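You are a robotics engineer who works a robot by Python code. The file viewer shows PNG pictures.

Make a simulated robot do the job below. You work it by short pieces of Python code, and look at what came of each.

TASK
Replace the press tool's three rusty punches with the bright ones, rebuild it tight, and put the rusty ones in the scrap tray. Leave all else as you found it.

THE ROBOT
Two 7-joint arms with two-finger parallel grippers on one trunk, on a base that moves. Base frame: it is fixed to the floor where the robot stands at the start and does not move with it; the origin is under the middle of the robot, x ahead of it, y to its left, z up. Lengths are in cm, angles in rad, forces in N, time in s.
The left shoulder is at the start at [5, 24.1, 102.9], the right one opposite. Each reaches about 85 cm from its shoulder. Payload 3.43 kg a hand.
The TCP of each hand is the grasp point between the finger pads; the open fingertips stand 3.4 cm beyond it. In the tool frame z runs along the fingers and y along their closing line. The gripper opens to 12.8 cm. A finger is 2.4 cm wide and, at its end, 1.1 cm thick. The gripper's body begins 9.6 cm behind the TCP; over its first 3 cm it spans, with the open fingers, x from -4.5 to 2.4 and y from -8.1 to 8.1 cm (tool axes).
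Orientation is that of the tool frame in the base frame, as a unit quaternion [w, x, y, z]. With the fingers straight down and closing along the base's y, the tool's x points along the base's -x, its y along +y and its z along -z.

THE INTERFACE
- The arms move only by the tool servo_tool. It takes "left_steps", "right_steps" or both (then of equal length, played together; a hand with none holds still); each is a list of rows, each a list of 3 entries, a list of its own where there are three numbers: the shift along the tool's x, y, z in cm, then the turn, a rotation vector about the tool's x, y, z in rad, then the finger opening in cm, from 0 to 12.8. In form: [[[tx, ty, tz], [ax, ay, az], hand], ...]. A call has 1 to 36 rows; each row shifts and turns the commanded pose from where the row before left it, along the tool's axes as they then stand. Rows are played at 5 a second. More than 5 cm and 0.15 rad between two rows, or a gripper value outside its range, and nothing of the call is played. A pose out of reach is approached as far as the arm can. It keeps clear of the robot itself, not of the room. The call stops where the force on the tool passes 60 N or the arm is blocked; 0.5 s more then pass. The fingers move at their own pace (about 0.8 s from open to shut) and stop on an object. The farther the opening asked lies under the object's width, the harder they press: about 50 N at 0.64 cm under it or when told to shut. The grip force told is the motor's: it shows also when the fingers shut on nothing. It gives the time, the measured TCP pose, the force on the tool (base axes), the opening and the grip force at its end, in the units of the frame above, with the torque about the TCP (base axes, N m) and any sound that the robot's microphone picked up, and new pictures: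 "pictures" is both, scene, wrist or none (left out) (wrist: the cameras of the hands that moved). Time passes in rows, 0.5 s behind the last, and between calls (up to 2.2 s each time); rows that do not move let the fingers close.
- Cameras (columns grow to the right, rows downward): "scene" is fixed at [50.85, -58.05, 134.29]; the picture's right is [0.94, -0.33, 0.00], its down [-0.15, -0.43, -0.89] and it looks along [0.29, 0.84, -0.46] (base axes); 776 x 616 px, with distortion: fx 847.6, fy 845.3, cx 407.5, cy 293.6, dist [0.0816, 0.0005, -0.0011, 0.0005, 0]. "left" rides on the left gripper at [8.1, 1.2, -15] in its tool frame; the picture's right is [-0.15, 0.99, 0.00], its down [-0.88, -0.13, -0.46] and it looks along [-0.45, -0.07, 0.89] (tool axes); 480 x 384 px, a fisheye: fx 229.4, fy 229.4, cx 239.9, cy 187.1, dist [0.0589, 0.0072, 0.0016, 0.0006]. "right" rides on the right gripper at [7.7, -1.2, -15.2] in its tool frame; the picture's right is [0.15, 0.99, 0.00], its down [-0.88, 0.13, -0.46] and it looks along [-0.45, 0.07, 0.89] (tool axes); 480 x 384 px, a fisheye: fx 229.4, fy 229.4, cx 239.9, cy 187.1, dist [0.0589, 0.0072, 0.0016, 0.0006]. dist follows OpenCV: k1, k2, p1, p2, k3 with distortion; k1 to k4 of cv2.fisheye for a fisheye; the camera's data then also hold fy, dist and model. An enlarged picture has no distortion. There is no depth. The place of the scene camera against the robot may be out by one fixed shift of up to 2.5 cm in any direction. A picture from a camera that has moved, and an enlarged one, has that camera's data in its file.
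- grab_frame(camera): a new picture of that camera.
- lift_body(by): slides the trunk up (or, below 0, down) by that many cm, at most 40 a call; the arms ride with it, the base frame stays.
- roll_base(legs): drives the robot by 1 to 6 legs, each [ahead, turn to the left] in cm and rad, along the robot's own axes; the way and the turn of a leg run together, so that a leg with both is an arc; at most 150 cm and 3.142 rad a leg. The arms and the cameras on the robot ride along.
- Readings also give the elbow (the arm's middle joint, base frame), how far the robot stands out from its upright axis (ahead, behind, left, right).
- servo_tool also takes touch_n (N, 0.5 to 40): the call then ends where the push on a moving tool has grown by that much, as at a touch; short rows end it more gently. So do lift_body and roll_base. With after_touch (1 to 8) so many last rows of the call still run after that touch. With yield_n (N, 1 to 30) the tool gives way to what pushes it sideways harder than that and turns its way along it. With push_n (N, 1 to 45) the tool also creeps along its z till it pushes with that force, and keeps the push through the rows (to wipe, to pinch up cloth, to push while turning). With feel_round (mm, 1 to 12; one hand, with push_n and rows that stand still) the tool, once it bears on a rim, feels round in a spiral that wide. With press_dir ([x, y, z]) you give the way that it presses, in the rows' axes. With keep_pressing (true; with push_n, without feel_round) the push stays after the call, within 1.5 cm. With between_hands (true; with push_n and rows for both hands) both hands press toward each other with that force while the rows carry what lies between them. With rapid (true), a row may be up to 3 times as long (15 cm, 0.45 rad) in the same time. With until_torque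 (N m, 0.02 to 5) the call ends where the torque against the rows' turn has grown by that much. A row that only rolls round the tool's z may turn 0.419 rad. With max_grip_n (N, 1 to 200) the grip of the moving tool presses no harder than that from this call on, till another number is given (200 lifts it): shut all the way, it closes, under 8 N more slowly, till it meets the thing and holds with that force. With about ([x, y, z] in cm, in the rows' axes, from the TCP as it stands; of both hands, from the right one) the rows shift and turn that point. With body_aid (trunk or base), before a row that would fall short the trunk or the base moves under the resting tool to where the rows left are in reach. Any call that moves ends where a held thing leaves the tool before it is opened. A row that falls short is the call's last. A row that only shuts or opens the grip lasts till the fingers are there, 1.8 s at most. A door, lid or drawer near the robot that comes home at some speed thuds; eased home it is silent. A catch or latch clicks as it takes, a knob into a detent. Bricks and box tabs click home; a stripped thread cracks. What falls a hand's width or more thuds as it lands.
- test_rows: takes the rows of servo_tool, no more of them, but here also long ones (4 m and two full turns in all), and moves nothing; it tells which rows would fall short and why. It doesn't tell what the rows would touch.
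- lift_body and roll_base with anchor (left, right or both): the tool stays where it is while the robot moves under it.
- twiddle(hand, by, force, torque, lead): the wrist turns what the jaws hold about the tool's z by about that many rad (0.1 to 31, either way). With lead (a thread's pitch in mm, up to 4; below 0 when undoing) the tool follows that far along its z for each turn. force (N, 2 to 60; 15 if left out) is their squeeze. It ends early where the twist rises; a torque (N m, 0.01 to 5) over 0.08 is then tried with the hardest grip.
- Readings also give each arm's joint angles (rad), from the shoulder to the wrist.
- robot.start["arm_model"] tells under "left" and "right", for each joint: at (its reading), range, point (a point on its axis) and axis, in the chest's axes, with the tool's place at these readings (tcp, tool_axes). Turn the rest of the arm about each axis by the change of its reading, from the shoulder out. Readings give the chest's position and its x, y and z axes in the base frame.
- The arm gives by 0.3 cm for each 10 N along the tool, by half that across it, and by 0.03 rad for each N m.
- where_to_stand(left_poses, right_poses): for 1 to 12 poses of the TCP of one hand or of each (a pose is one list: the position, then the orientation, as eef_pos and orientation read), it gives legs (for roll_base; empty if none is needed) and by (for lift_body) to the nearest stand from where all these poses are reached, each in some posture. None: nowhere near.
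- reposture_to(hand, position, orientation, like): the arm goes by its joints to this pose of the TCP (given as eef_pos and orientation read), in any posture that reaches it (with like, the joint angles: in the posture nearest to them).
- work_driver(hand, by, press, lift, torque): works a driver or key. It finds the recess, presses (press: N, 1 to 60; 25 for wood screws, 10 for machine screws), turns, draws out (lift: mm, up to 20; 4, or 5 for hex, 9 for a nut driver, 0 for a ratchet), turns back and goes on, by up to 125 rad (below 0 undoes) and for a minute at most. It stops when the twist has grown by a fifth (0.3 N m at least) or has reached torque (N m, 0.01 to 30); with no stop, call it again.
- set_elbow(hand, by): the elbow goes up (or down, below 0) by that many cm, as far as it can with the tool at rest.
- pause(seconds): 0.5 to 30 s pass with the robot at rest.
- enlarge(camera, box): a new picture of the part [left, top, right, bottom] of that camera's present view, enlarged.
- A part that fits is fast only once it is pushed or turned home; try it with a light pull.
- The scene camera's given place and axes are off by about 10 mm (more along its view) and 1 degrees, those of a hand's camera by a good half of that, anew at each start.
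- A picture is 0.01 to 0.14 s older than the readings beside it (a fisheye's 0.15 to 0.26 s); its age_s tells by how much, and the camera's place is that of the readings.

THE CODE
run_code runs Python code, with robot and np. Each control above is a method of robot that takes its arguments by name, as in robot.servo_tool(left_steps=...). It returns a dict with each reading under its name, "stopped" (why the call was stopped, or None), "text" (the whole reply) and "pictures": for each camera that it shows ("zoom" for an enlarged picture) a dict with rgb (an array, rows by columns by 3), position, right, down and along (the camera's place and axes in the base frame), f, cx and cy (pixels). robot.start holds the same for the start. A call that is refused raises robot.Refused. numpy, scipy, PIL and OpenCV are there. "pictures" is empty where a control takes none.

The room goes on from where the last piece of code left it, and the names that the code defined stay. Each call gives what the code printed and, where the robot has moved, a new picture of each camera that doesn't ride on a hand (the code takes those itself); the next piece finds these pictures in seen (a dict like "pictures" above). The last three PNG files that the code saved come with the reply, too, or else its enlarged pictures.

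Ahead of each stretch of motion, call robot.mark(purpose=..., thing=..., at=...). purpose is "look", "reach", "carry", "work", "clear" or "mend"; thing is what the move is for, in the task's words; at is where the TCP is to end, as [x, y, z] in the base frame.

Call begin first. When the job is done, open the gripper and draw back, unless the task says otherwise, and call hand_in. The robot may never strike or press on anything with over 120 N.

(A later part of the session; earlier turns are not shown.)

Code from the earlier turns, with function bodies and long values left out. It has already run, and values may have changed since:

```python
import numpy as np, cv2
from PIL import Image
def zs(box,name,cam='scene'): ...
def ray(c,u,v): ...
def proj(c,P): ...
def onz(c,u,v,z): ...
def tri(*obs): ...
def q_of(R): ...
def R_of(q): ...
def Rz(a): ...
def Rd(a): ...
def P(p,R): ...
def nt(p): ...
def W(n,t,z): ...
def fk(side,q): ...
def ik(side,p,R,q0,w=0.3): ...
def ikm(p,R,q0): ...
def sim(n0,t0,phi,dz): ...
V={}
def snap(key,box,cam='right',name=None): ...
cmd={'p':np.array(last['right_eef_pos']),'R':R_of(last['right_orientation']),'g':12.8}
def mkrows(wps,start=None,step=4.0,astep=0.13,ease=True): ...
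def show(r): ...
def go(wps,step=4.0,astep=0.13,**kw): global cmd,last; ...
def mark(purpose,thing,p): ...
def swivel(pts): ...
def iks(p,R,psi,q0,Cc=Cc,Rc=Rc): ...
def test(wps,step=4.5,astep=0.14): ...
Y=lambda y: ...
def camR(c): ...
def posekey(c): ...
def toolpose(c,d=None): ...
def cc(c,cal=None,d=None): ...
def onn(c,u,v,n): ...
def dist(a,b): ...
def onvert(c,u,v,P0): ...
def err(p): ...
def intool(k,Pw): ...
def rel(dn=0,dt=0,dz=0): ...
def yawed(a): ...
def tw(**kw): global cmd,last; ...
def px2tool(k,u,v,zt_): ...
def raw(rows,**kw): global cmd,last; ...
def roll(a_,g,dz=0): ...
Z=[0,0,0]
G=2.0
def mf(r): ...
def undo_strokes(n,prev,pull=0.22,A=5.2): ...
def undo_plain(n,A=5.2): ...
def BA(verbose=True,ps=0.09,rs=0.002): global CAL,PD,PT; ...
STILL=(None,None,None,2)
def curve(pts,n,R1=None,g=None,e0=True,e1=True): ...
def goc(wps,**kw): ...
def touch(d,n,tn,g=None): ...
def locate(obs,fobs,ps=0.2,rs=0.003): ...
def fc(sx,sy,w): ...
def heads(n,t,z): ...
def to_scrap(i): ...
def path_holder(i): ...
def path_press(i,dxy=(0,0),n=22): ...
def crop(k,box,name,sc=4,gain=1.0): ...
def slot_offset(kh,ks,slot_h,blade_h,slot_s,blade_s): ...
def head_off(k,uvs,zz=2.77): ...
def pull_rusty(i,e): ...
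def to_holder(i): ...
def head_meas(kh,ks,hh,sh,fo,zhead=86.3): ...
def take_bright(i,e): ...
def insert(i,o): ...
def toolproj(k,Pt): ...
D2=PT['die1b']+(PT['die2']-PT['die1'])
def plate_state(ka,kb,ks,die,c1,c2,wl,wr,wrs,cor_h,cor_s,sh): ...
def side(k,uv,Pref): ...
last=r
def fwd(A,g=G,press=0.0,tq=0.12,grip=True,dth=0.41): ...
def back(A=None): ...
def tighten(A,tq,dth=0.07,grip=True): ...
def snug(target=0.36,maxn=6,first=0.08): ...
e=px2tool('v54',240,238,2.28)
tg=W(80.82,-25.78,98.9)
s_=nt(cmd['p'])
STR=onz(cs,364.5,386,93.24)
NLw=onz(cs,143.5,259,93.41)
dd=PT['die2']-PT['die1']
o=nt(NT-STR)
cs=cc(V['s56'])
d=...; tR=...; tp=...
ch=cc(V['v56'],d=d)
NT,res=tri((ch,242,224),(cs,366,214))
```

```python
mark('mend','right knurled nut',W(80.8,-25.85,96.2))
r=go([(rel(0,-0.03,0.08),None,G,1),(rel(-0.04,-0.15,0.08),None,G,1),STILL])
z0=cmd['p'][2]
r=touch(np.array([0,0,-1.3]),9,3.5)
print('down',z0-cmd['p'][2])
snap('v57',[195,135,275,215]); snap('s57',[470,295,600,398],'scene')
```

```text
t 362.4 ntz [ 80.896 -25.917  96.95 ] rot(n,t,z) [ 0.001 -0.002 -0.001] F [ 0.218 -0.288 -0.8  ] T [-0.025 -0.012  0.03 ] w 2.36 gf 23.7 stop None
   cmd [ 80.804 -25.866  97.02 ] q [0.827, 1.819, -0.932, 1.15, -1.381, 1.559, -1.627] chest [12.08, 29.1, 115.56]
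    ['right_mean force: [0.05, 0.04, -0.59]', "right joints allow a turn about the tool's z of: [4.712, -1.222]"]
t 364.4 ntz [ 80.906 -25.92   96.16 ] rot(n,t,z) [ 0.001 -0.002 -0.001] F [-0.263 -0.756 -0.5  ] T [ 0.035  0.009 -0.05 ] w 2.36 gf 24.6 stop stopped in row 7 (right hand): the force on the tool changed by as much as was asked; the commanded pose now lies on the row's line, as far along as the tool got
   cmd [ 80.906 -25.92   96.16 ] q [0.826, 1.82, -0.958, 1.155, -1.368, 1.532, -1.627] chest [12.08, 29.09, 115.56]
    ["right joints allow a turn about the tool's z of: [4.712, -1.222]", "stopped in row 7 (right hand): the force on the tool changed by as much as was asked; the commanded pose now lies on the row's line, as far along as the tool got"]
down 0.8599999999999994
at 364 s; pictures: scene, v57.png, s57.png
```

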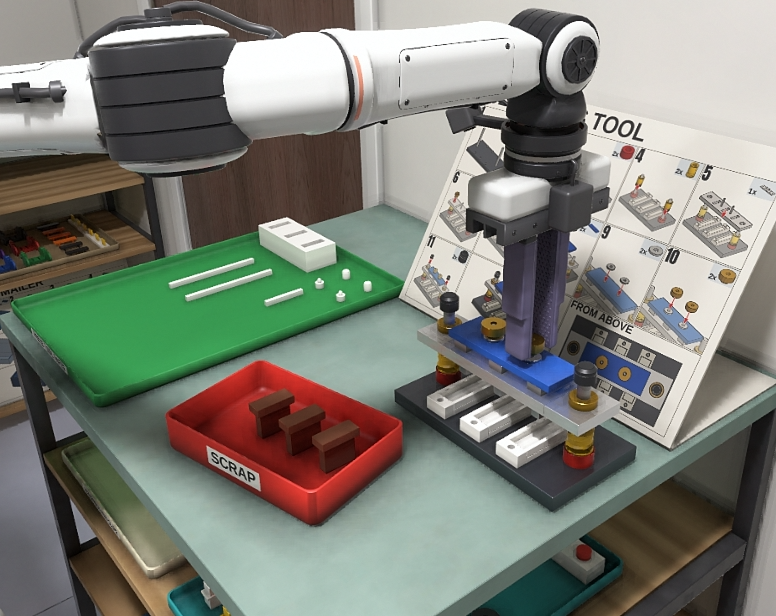

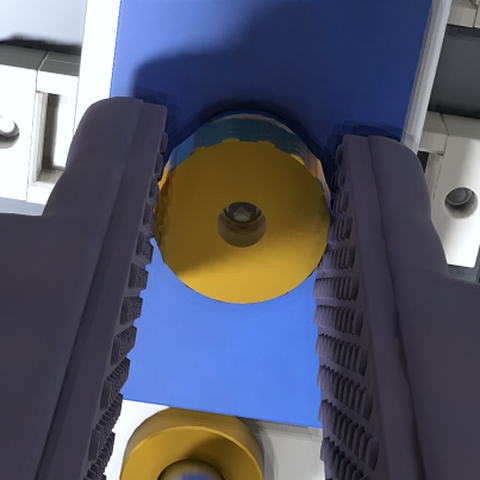

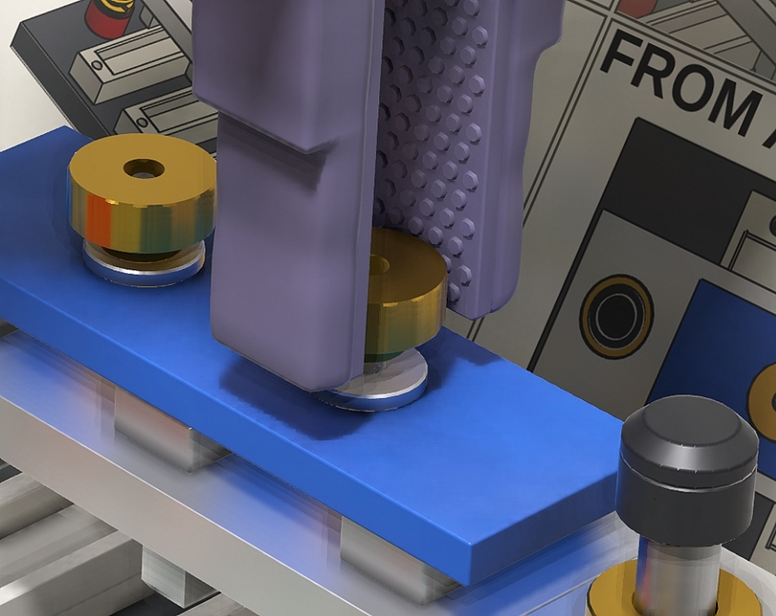

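```python
mark('work','right knurled nut',W(80.8,-25.85,95.8))
r=go([(rel(-0.02,0.03,-0.06),None,G,1)])
r=fwd(4.33,grip=False); tot=4.33
snap('s58',[470,295,600,398],'scene')
for i in range(3):
    if r['stopped']: break
    back(5.4); r=fwd(5.4,dth=0.416); tot+=5.4
print(tot)
snap('s59',[470,295,600,398],'scene');
```

```text
t 364.7 ntz [ 80.906 -25.92   96.16 ] rot(n,t,z) [ 0.001 -0.002 -0.001] F [-0.25   0.193 -0.2  ] T [ 0.006 -0.013 -0.01 ] w 2.36 gf 24.5 stop None
   cmd [ 80.784 -25.836  96.1  ] q [0.826, 1.82, -0.958, 1.155, -1.368, 1.532, -1.627] chest [12.08, 29.09, 115.56]
    ["right joints allow a turn about the tool's z of: [4.712, -1.396]"]
t 367.6 ntz [ 80.9   -25.844  96.14 ] rot(n,t,z) [ 0.003 -0.004  1.949] F [0.702 0.497 0.6  ] T [ 0.009 -0.003 -0.03 ] w 2.36 gf 24.1 stop None
   cmd [ 80.784 -25.836  96.031] q [0.574, 1.874, -0.852, 1.152, -1.23, 1.449, 2.677] chest [12.06, 29.09, 115.5]
    ["right joints allow a turn about the tool's z of: [0.349, -5.585]"]
   turned 4.3
t 371.3 ntz [ 80.922 -25.905  96.06 ] rot(n,t,z) [ 0.006 -0.001  1.07 ] F [-0.132 -0.378  0.5  ] T [-0.009  0.003 -0.02 ] w 3.03 gf 0.0 stop None
   cmd [ 80.784 -25.836  96.031] q [0.846, 1.812, -0.972, 1.148, -1.375, 1.538, -2.702] chest [12.21, 29.15, 115.48]
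    ["right joints allow a turn about the tool's z of: [5.76, -0.175]"]
t 374.7 ntz [ 80.795 -25.903  95.91 ] rot(n,t,z) [-0.001 -0.007  1.951] F [0.608 0.53  0.2  ] T [ 0.019 -0.007  0.01 ] w 2.4 gf 29.5 stop None
   cmd [ 80.784 -25.836  95.945] q [0.585, 1.873, -0.866, 1.157, -1.232, 1.438, 2.679] chest [11.97, 29.19, 115.4]
    ["right joints allow a turn about the tool's z of: [0.349, -5.585]"]
   turned 5.38
t 378.6 ntz [ 80.752 -25.814  96.07 ] rot(n,t,z) [0.006 0.002 1.074] F [ 0.924  0.525 -0.8  ] T [ 0.006 -0.013  0.01 ] w 3.05 gf 0.0 stop None
   cmd [ 80.784 -25.836  95.945] q [0.857, 1.812, -0.976, 1.148, -1.379, 1.543, -2.705] chest [11.99, 29.18, 115.4]
    ["right joints allow a turn about the tool's z of: [5.76, -0.175]"]
t 382.3 ntz [ 80.718 -25.791  95.89 ] rot(n,t,z) [-0.002 -0.001  1.946] F [ 0.776 -1.117  2.7  ] T [ 0.031 -0.032  0.01 ] w 2.36 gf 29.0 stop None
   cmd [ 80.784 -25.836  95.859] q [0.585, 1.873, -0.864, 1.159, -1.234, 1.442, 2.684] chest [12.09, 29.11, 115.32]
    ["right joints allow a turn about the tool's z of: [0.349, -5.585]"]
   turned 5.39
t 386.2 ntz [ 80.848 -25.964  95.83 ] rot(n,t,z) [ 0.006 -0.009  1.068] F [-0.316  0.004  0.   ] T [0.   0.   0.04] w 3.06 gf 0.0 stop None
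   cmd [ 80.784 -25.836  95.859] q [0.853, 1.813, -0.981, 1.147, -1.372, 1.534, -2.705] chest [12.12, 29.1, 115.29]
    ["right joints allow a turn about the tool's z of: [5.76, -0.175]"]
t 390.1 ntz [ 80.788 -25.742  95.64 ] rot(n,t,z) [-0.001 -0.003  1.949] F [ 1.018 -1.943  0.7  ] T [-0.112 -0.109 -0.04 ] w 2.33 gf 24.5 stop None
   cmd [ 80.784 -25.836  95.773] q [0.602, 1.862, -0.878, 1.157, -1.244, 1.44, 2.684] chest [12.26, 29.13, 115.61]
    ["right joints allow a turn about the tool's z of: [0.349, -5.585]"]
   turned 5.39
20.53
at 390 s; pictures: scene, s58.png, s59.png
```

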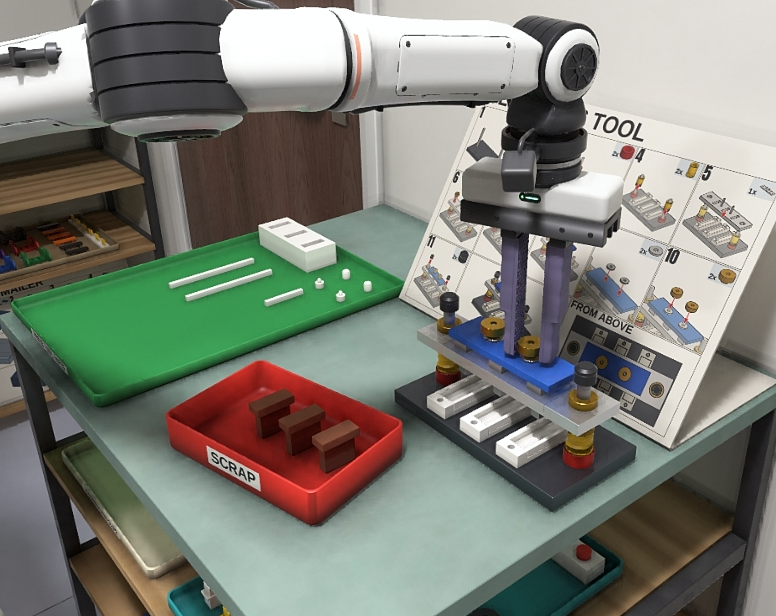

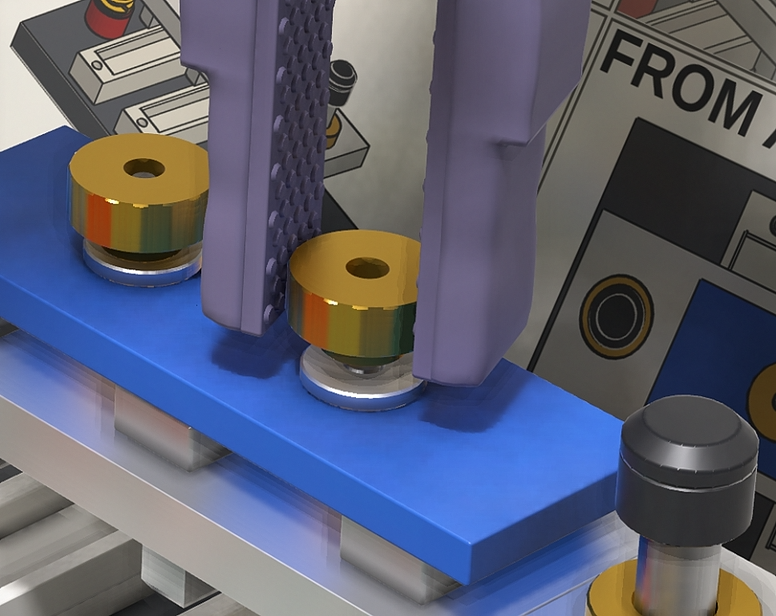

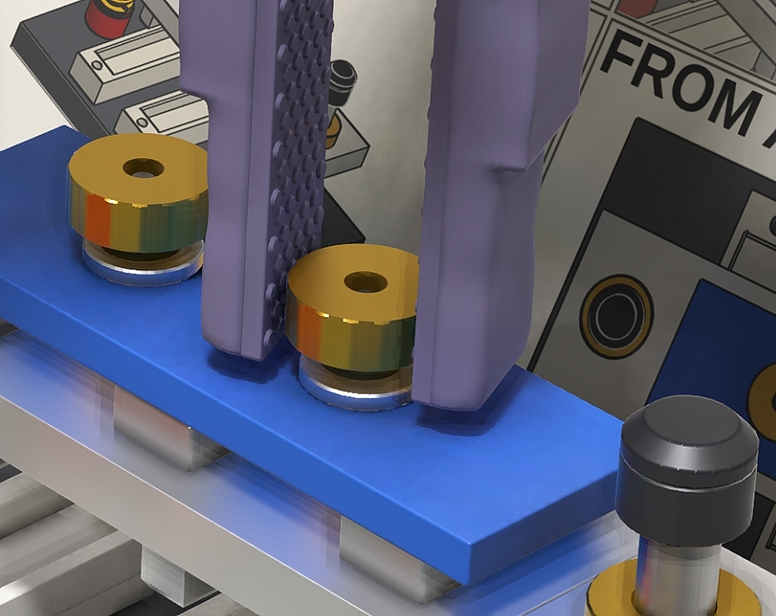

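```python
r=raw([[Z,Z,3.1]]+roll(-5.4,3.1,-0.05))
r=fwd(4.3,g=0.0,dth=0.3)
def tighten2(target=0.36,room=1.3):
    used=0
    while used<room:
        T=last['right_wrist_torque'][2]
        st=float(np.clip((target-max(T,0))/0.6,0.05,0.3)); st=min(st,room-used+1e-6)
        r=raw([[Z,[0,0,st/3],0.0]]*3); used+=st
        if r['stopped'] or r['right_wrist_torque'][2]>=target: break
    print('used',used); return r
r=tighten2(room=2.85-last['right_joint angles'][6])
snap('s60',[470,295,600,398],'scene');
```

```text
t 394.0 ntz [ 80.64 -25.68  95.63] rot(n,t,z) [ 0.005 -0.004  1.066] F [ 0.727 -0.041  1.1  ] T [-0.006  0.013  0.01 ] w 3.14 gf 0.1 stop None
   cmd [ 80.784 -25.836  95.823] q [0.853, 1.82, -0.993, 1.162, -1.365, 1.524, -2.695] chest [12.2, 29.2, 115.35]
    ["right joints allow a turn about the tool's z of: [5.76, -0.175]"]
t 398.1 ntz [ 80.72  -25.845  95.63 ] rot(n,t,z) [-0.007 -0.001  3.048] F [ 2.319 -3.984  0.1  ] T [ 0.018 -0.07   0.02 ] w 2.34 gf 49.8 stop None
   cmd [ 80.784 -25.836  95.755] q [0.684, 1.857, -0.922, 1.169, -1.283, 1.456, 1.595] chest [12.22, 29.17, 115.39]
    ["right joints allow a turn about the tool's z of: [1.396, -4.538]"]
   turned 4.29
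t 399.1 ntz [ 80.717 -25.823  95.62 ] rot(n,t,z) [0.    0.    2.747] F [ 1.087 -3.873 -0.7  ] T [-0.144 -0.109  0.04 ] w 2.34 gf 49.3 stop None
   cmd [ 80.784 -25.836  95.755] q [0.653, 1.859, -0.904, 1.164, -1.269, 1.454, 1.89] chest [12.22, 29.16, 115.38]
    ["right joints allow a turn about the tool's z of: [1.047, -4.887]"]
t 400.1 ntz [ 80.666 -25.911  95.46 ] rot(n,t,z) [-0.004  0.001  2.447] F [ 1.728 -3.249  1.3  ] T [-0.079 -0.015  0.09 ] w 2.35 gf 50.3 stop None
   cmd [ 80.784 -25.836  95.755] q [0.623, 1.869, -0.895, 1.171, -1.25, 1.436, 2.192] chest [12.21, 29.18, 115.38]
    ["right joints allow a turn about the tool's z of: [0.873, -5.061]"]
t 401.1 ntz [ 80.712 -25.778  95.57 ] rot(n,t,z) [ 0.005 -0.003  2.156] F [ 1.405  0.993 -0.1  ] T [ 0.05  -0.039  0.12 ] w 2.31 gf 49.3 stop None
   cmd [ 80.784 -25.836  95.755] q [0.588, 1.869, -0.873, 1.159, -1.234, 1.438, 2.473] chest [12.24, 29.2, 115.37]
    ["right joints allow a turn about the tool's z of: [0.524, -5.411]"]
t 402.6 ntz [ 80.673 -25.797  95.57 ] rot(n,t,z) [-0.002 -0.005  1.856] F [ 0.378  2.304 -1.4  ] T [-0.051 -0.025  0.13 ] w 2.31 gf 50.2 stop None
   cmd [ 80.784 -25.836  95.755] q [0.592, 1.873, -0.881, 1.164, -1.229, 1.431, 2.772] chest [12.23, 29.21, 115.35]
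    ["right joints allow a turn about the tool's z of: [0.175, -5.76]"]
t 403.5 ntz [ 80.705 -25.797  95.57 ] rot(n,t,z) [ 0.005 -0.002  1.81 ] F [-0.554  1.146  0.3  ] T [ 0.006 -0.013  0.27 ] w 2.31 gf 50.0 stop None
   cmd [ 80.784 -25.836  95.755] q [0.585, 1.871, -0.874, 1.159, -1.229, 1.433, 2.82] chest [12.22, 29.19, 115.35]
    ["right joints allow a turn about the tool's z of: [0.175, -5.76]"]
used 1.255001
at 403 s; pictures: scene, s60.png
```

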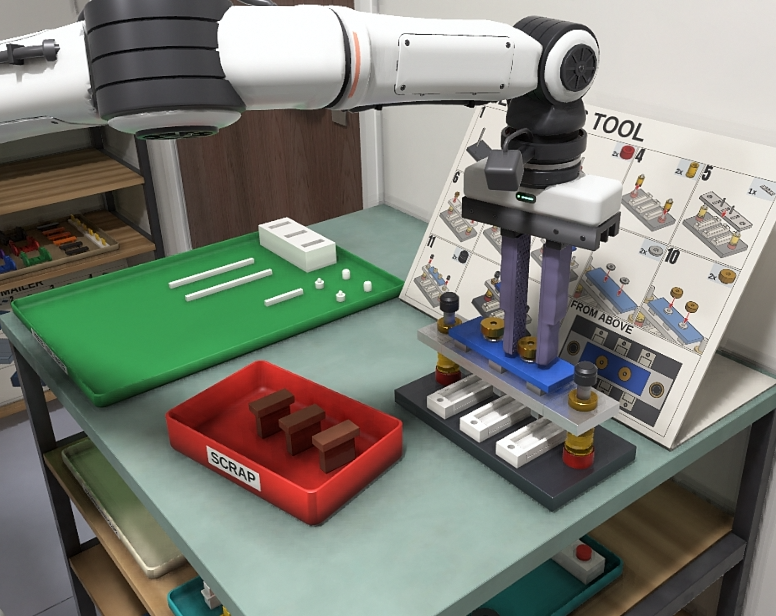

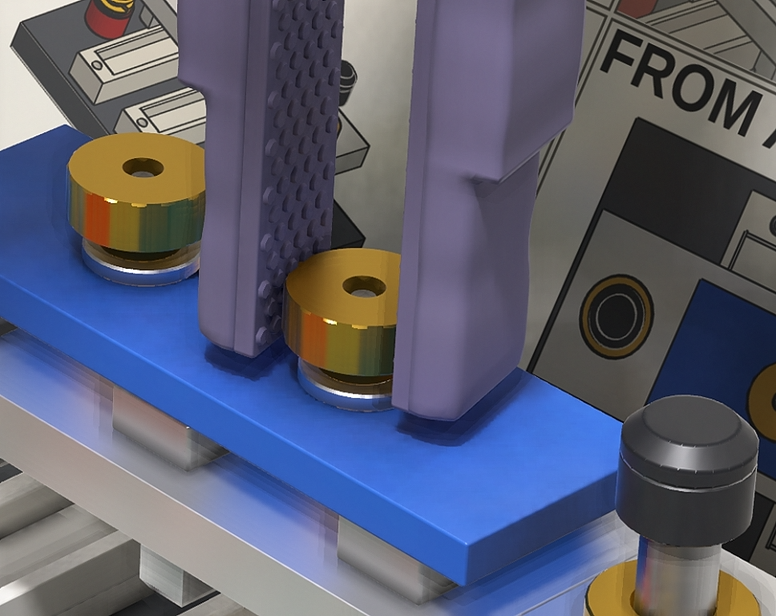

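```python
snap('v60',[195,135,275,215])
r=raw([[Z,[0,0,0.025],0.0]]*2)
if r['right_wrist_torque'][2]<0.35:
    r=raw([[Z,[0,0,0.025],0.0]]*2)
snap('v61',[195,135,275,215]);
```

```text
t 404.1 ntz [ 80.705 -25.797  95.57 ] rot(n,t,z) [ 0.005 -0.002  1.758] F [-1.117  1.659  0.   ] T [-0.025 -0.012  0.3  ] w 2.31 gf 49.9 stop None
   cmd [ 80.784 -25.836  95.755] q [0.578, 1.873, -0.871, 1.159, -1.225, 1.433, 2.871] chest [12.22, 29.19, 115.35]
    ["right joints allow a turn about the tool's z of: [0.175, -5.76]"]
t 404.7 ntz [ 80.673 -25.797  95.57 ] rot(n,t,z) [-0.001 -0.003  1.706] F [ 1.881  1.145 -0.3  ] T [-0.089 -0.011  0.3  ] w 2.31 gf 50.0 stop None
   cmd [ 80.784 -25.836  95.755] q [0.576, 1.88, -0.878, 1.166, -1.216, 1.422, 2.922] chest [12.25, 29.2, 115.35]
    ["right joints allow a turn about the tool's z of: [0.0, -5.934]"]
at 405 s; pictures: scene, v60.png, v61.png
```

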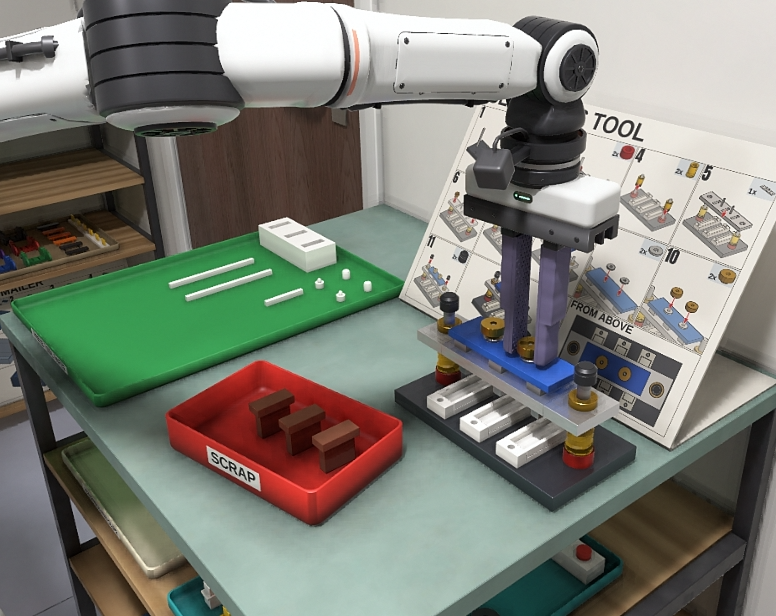

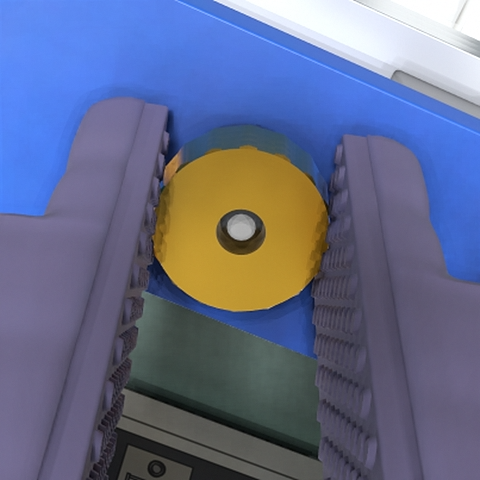

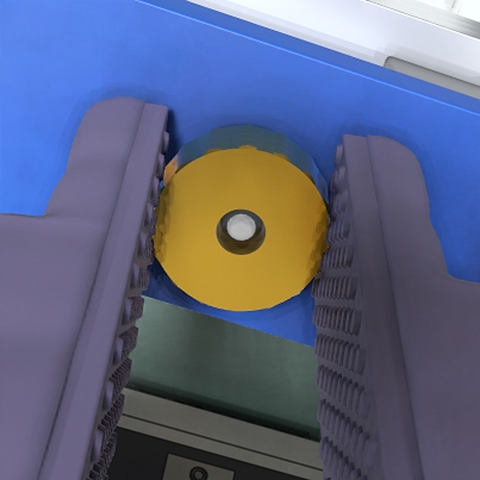

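```python
r=raw([[Z,Z,3.1]]+roll(-0.8,3.1)+[[Z,Z,0.0]]+[[Z,[0,0,0.03],0.0]]*5)
for i in range(4):
    if r['stopped'] or r['right_wrist_torque'][2]>=0.36: break
    r=raw([[Z,[0,0,0.025],0.0]]*3)
snap('v62',[195,135,275,215]);
```

```text
t 408.4 ntz [ 80.703 -25.744  95.78 ] rot(n,t,z) [-0.004  0.001  2.35 ] F [ 0.973 -0.551  1.8  ] T [0.    0.032 0.1  ] w 2.34 gf 49.8 stop None
   cmd [ 80.784 -25.836  95.755] q [0.59, 1.871, -0.869, 1.162, -1.239, 1.44, 2.285] chest [12.19, 29.2, 115.35]
    ["right joints allow a turn about the tool's z of: [0.698, -5.236]"]
t 409.3 ntz [ 80.709 -25.756  95.77 ] rot(n,t,z) [ 0.001 -0.002  2.279] F [ 0.213 -0.604  3.   ] T [ 0.025 -0.019  0.13 ] w 2.32 gf 50.1 stop None
   cmd [ 80.784 -25.836  95.755] q [0.627, 1.857, -0.88, 1.155, -1.262, 1.457, 2.358] chest [12.18, 29.2, 115.4]
    ["right joints allow a turn about the tool's z of: [0.698, -5.236]"]
t 410.2 ntz [ 80.721 -25.75   95.76 ] rot(n,t,z) [0.    0.    2.212] F [-0.439  0.259  2.5  ] T [ 0.038 -0.013  0.31 ] w 2.31 gf 49.7 stop None
   cmd [ 80.784 -25.836  95.755] q [0.618, 1.857, -0.876, 1.155, -1.26, 1.456, 2.424] chest [12.16, 29.21, 115.4]
    ["right joints allow a turn about the tool's z of: [0.524, -5.411]"]
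t 411.0 ntz [ 80.715 -25.737  95.76 ] rot(n,t,z) [0.    0.    2.138] F [ 0.229 -1.774  3.7  ] T [-0.009  0.003  0.37 ] w 2.31 gf 50.0 stop None
   cmd [ 80.784 -25.836  95.755] q [0.613, 1.862, -0.876, 1.161, -1.253, 1.449, 2.499] chest [12.18, 29.21, 115.4]
    ["right joints allow a turn about the tool's z of: [0.524, -5.411]"]
at 411 s; pictures: scene, v62.png
```

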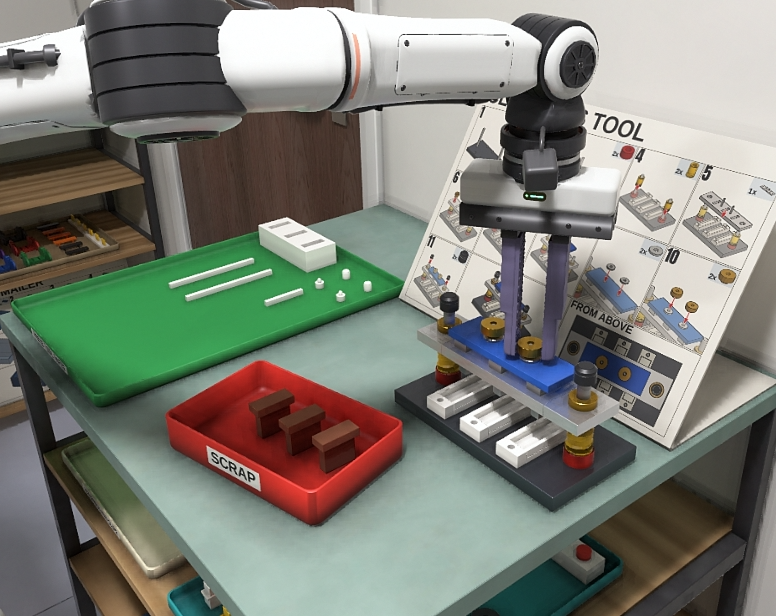

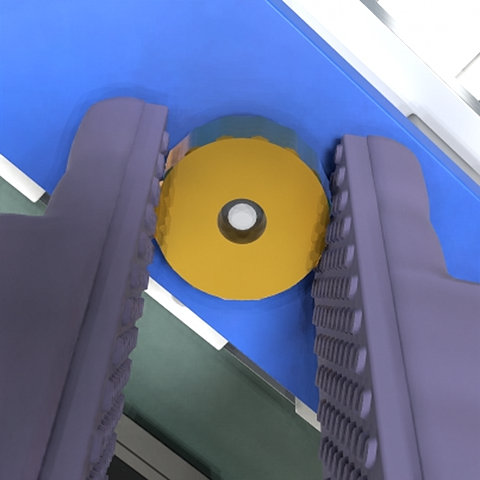

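```python
def cr(k,box,sc): return cv2.resize(V[k]['rgb'][box[1]:box[3],box[0]:box[2]],None,fx=sc,fy=sc,interpolation=cv2.INTER_CUBIC)
Image.fromarray(np.vstack([cr(k,[300,290,440,380],5) for k in ('s4','s5')])).save('a.png')
Image.fromarray(np.vstack([np.hstack([cr(k,[160,115,330,205],3) for k in ks]) for ks in (('v52','v53'),('v60','v61'),('v62','v62'))])).save('b.png')
```

```text
at 411 s; pictures: a.png, b.png
```

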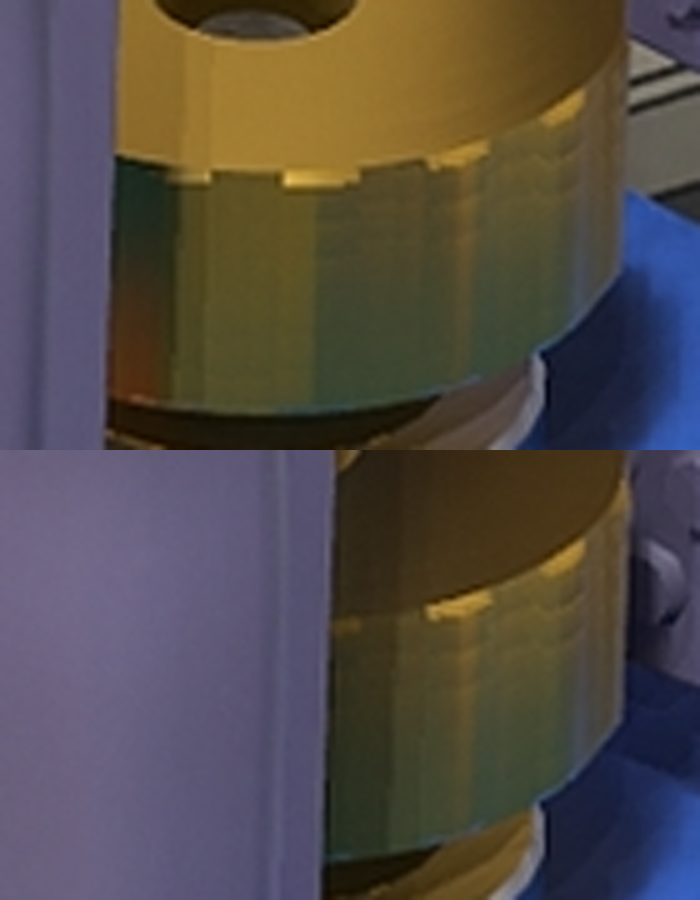

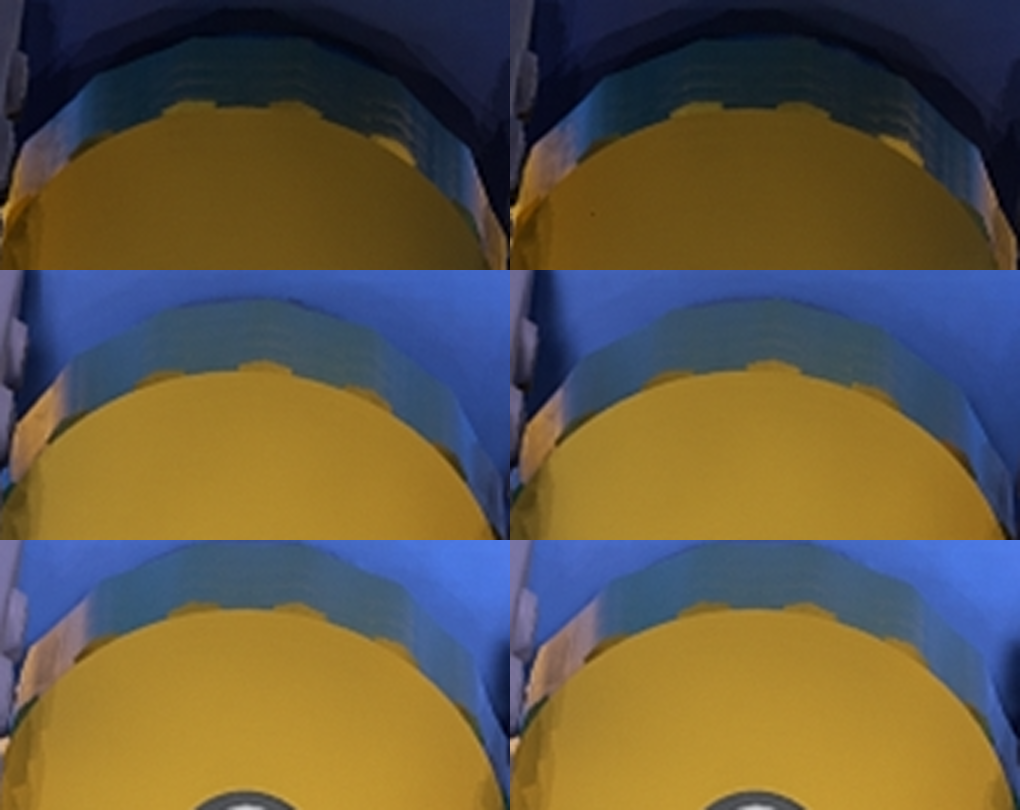

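```python
snap('s63',[440,290,570,393],'scene')
def cr2(k,c,sc=10,w=30,hh=18): return cv2.resize(V[k]['rgb'][c[1]-hh:c[1]+hh,c[0]-w:c[0]+w],None,fx=sc,fy=sc,interpolation=cv2.INTER_CUBIC)
Image.fromarray(np.vstack([np.hstack([cr2(k,c,8) for c in ((320,198),(543,316))]) for k in ('za','s63')])).save('a.png')
for c in ((320,198),(543,316)):
    for k in ('za','s63'):
        im=V[k]['rgb'].astype(float)
        sub=im[c[1]-6:c[1]-1,c[0]-26:c[0]+26,0].mean(0); wgt=np.clip(np.median(sub[[0,1,-1,-2]])-sub,0,None); cx=int(round(c[0]-26+(wgt*np.arange(52)).sum()/wgt.sum()))
        pr=im[c[1]-15:c[1]+16,cx-3:cx+4].mean(1)
        print(k,cx,'R',pr[:,0].round().astype(int).tolist()); print('     B',pr[:,2].round().astype(int).tolist())
```

```text
za 320 R [171, 171, 171, 171, 178, 137, 92, 94, 84, 67, 61, 61, 61, 62, 62, 62, 62, 61, 55, 73, 110, 99, 100, 105, 109, 140, 170, 167, 169, 169, 169]
     B [53, 54, 54, 55, 68, 40, 10, 22, 20, 10, 8, 11, 11, 11, 11, 12, 11, 12, 12, 41, 91, 85, 86, 88, 76, 73, 70, 53, 52, 53, 53]
s63 319 R [167, 168, 167, 175, 139, 75, 79, 70, 56, 49, 50, 49, 50, 51, 51, 50, 49, 41, 78, 90, 83, 85, 88, 93, 134, 168, 166, 166, 167, 166, 166]
     B [53, 53, 53, 67, 45, 1, 16, 15, 7, 4, 7, 7, 7, 7, 8, 7, 9, 7, 54, 74, 70, 73, 73, 62, 69, 70, 53, 52, 52, 52, 52]
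za 543 R [171, 170, 174, 167, 119, 94, 95, 87, 75, 63, 58, 59, 59, 59, 58, 59, 60, 54, 59, 111, 105, 103, 105, 108, 113, 134, 164, 170, 170, 170, 170]
     B [52, 52, 58, 59, 25, 13, 22, 20, 15, 9, 8, 10, 9, 10, 10, 10, 11, 10, 27, 92, 93, 93, 94, 94, 89, 81, 74, 58, 51, 51, 52]
s63 540 R [171, 171, 172, 177, 138, 92, 95, 88, 75, 64, 59, 59, 59, 59, 59, 59, 61, 44, 93, 118, 111, 111, 112, 115, 120, 131, 153, 167, 168, 168, 168]
     B [52, 51, 53, 64, 40, 10, 22, 22, 14, 10, 8, 10, 10, 10, 10, 10, 14, 6, 67, 103, 99, 100, 101, 104, 103, 92, 78, 61, 51, 51, 51]
at 411 s; pictures: s63.png, a.png
```

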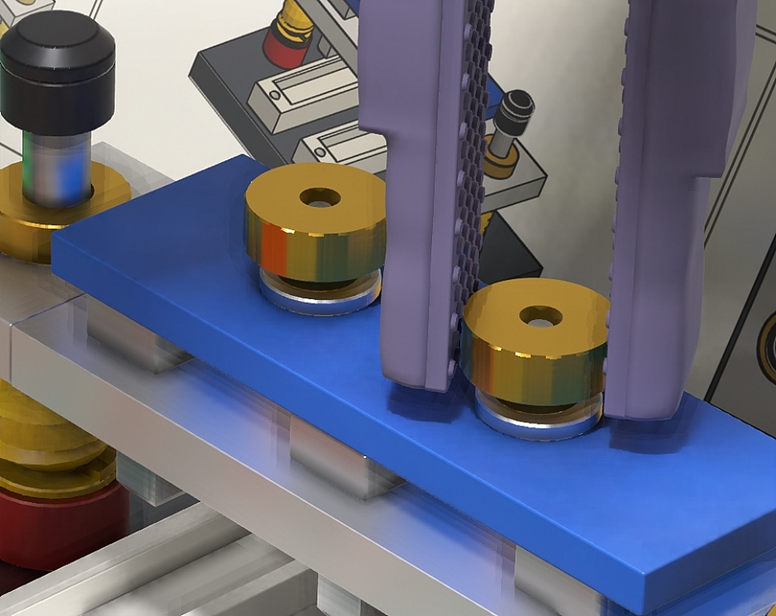

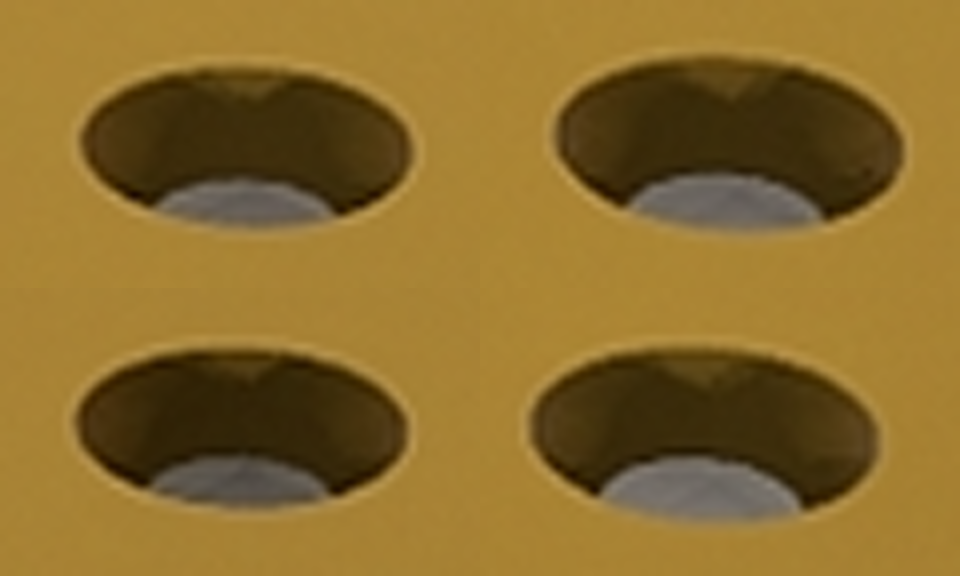

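```python
tg=W(69,-12,105)
mark('clear','right knurled nut',tg)
r=go([(None,None,3.8,1)])
wps=curve([rel(0,0,2.5),W(78.5,-24,101),W(73,-17,104),tg],13)
wps=[(w[0],w[1],g_) for w,g_ in zip(wps,[3.8]*5+list(np.linspace(5,12.8,6))+[12.8]*2)]+[STILL]
rows,_=mkrows(wps,step=4.9,astep=.149); t_=robot.test_rows(right_steps=rows)['text']; print(t_)
if 'every row' in t_:
    r=goc(wps)
    snap('s64',[440,290,570,393],'scene'); snap('s65',[385,280,645,520],'scene'); snap('s66',[150,200,420,530],'scene')
```

```text
t 411.7 ntz [ 80.753 -25.751  95.71 ] rot(n,t,z) [0.   0.   2.12] F [-0.132 -0.378 -0.8  ] T [ 0.022  0.003 -0.02 ] w 3.82 gf 0.1 stop None
   cmd [ 80.784 -25.836  95.755] q [0.611, 1.862, -0.88, 1.162, -1.251, 1.445, 2.519] chest [12.19, 29.2, 115.4]
    ['right_mean force: [0.42, -0.7, 1.45]', "right joints allow a turn about the tool's z of: [0.524, -5.411]"]
every row is in reach
t 414.8 ntz [ 68.894 -11.849 104.81 ] rot(n,t,z) [-0.001  0.002  2.125] F [-0.218  0.288 -0.6  ] T [-0.019 -0.025  0.01 ] w 12.81 gf 0.0 stop None
   cmd [ 69. -12. 105.] q [0.773, 2.278, -0.805, 1.937, -1.086, 1.489, 2.978] chest [12.2, 29.12, 115.36]
    ['right_mean force: [-0.47, -0.13, 0.13]', "right joints allow a turn about the tool's z of: [0.175, -6.109]"]
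at 415 s; pictures: scene, s64.png, s65.png, s66.png
```

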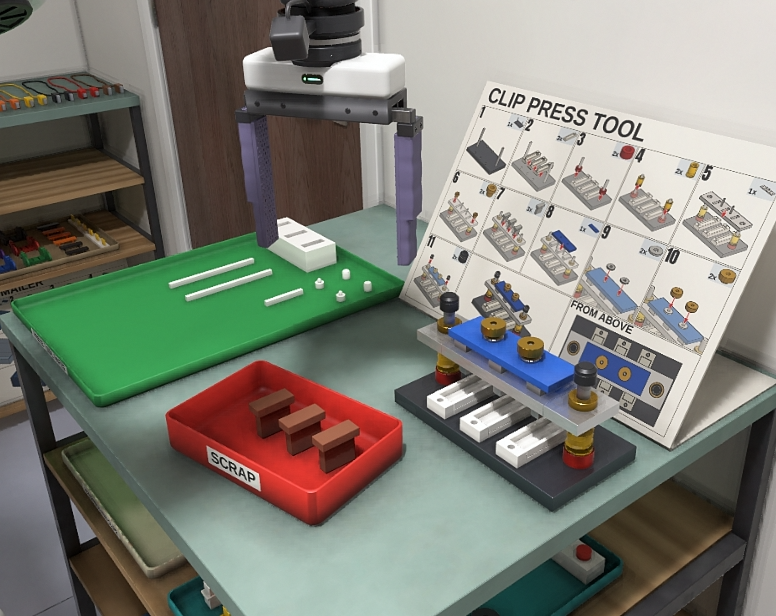

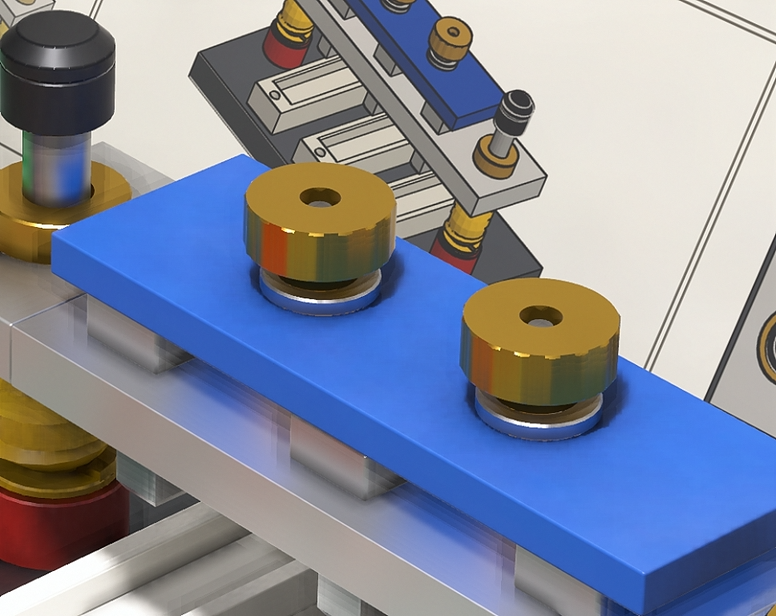

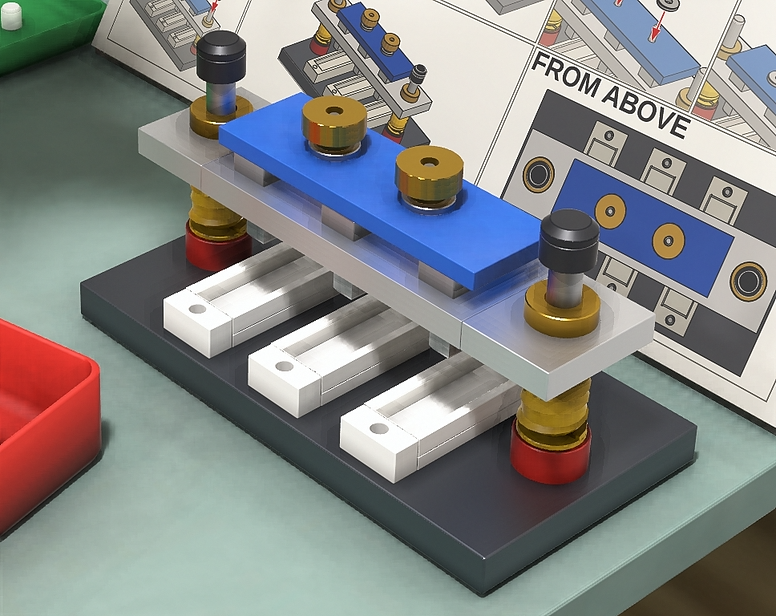

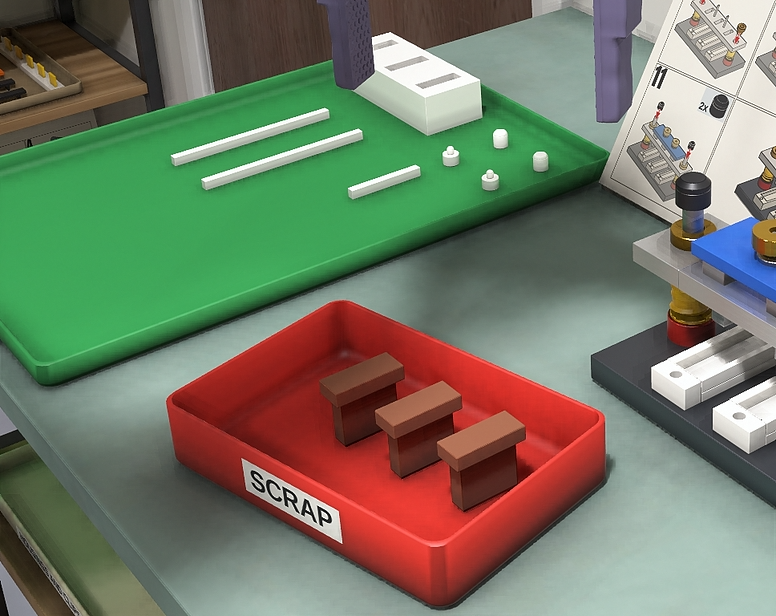

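```python
def cross(pr,i0,i1,lo,hi):
    m=(lo+hi)/2
    for i in range(i0,i1):
        if (pr[i]-m)*(pr[i+1]-m)<=0 and pr[i]!=pr[i+1]: return i+(m-pr[i])/(pr[i+1]-pr[i])
for c in ((320,198),(543,316)):
    for k in ('za','s64'):
        im=V[k]['rgb'].astype(float)
        sub=im[c[1]-6:c[1]-1,c[0]-26:c[0]+26,0].mean(0); wgt=np.clip(np.median(sub[[0,1,-1,-2]])-sub,0,None); cx=int(round(c[0]-26+(wgt*np.arange(52)).sum()/wgt.sum()))
        pr=im[c[1]-15:c[1]+16,cx-3:cx+4].mean(1);R_=pr[:,0];B_=pr[:,2]
        far=cross(R_,1,8,R_[0],R_[6:8].mean()); st=cross(B_,14,22,B_[13],B_[21]); near=cross(R_,22,29,R_[22],R_[29])
        print(k,'stud edge below hole centre, px',round(st-(far+near)/2,2))
print('base corner shift', np.abs(V['s65']['rgb'][540:600,440:530].astype(int)-V['s2b']['rgb'][540:600,440:530]).mean())
```

```text
za stud edge below hole centre, px 4.16
s64 stud edge below hole centre, px 3.65
za stud edge below hole centre, px 3.95
s64 stud edge below hole centre, px 2.97
base corner shift 1.0091358024691357
at 415 s; pictures: none, as the robot has not moved
```

Request:
hand_in()

```text
Handed in.
```

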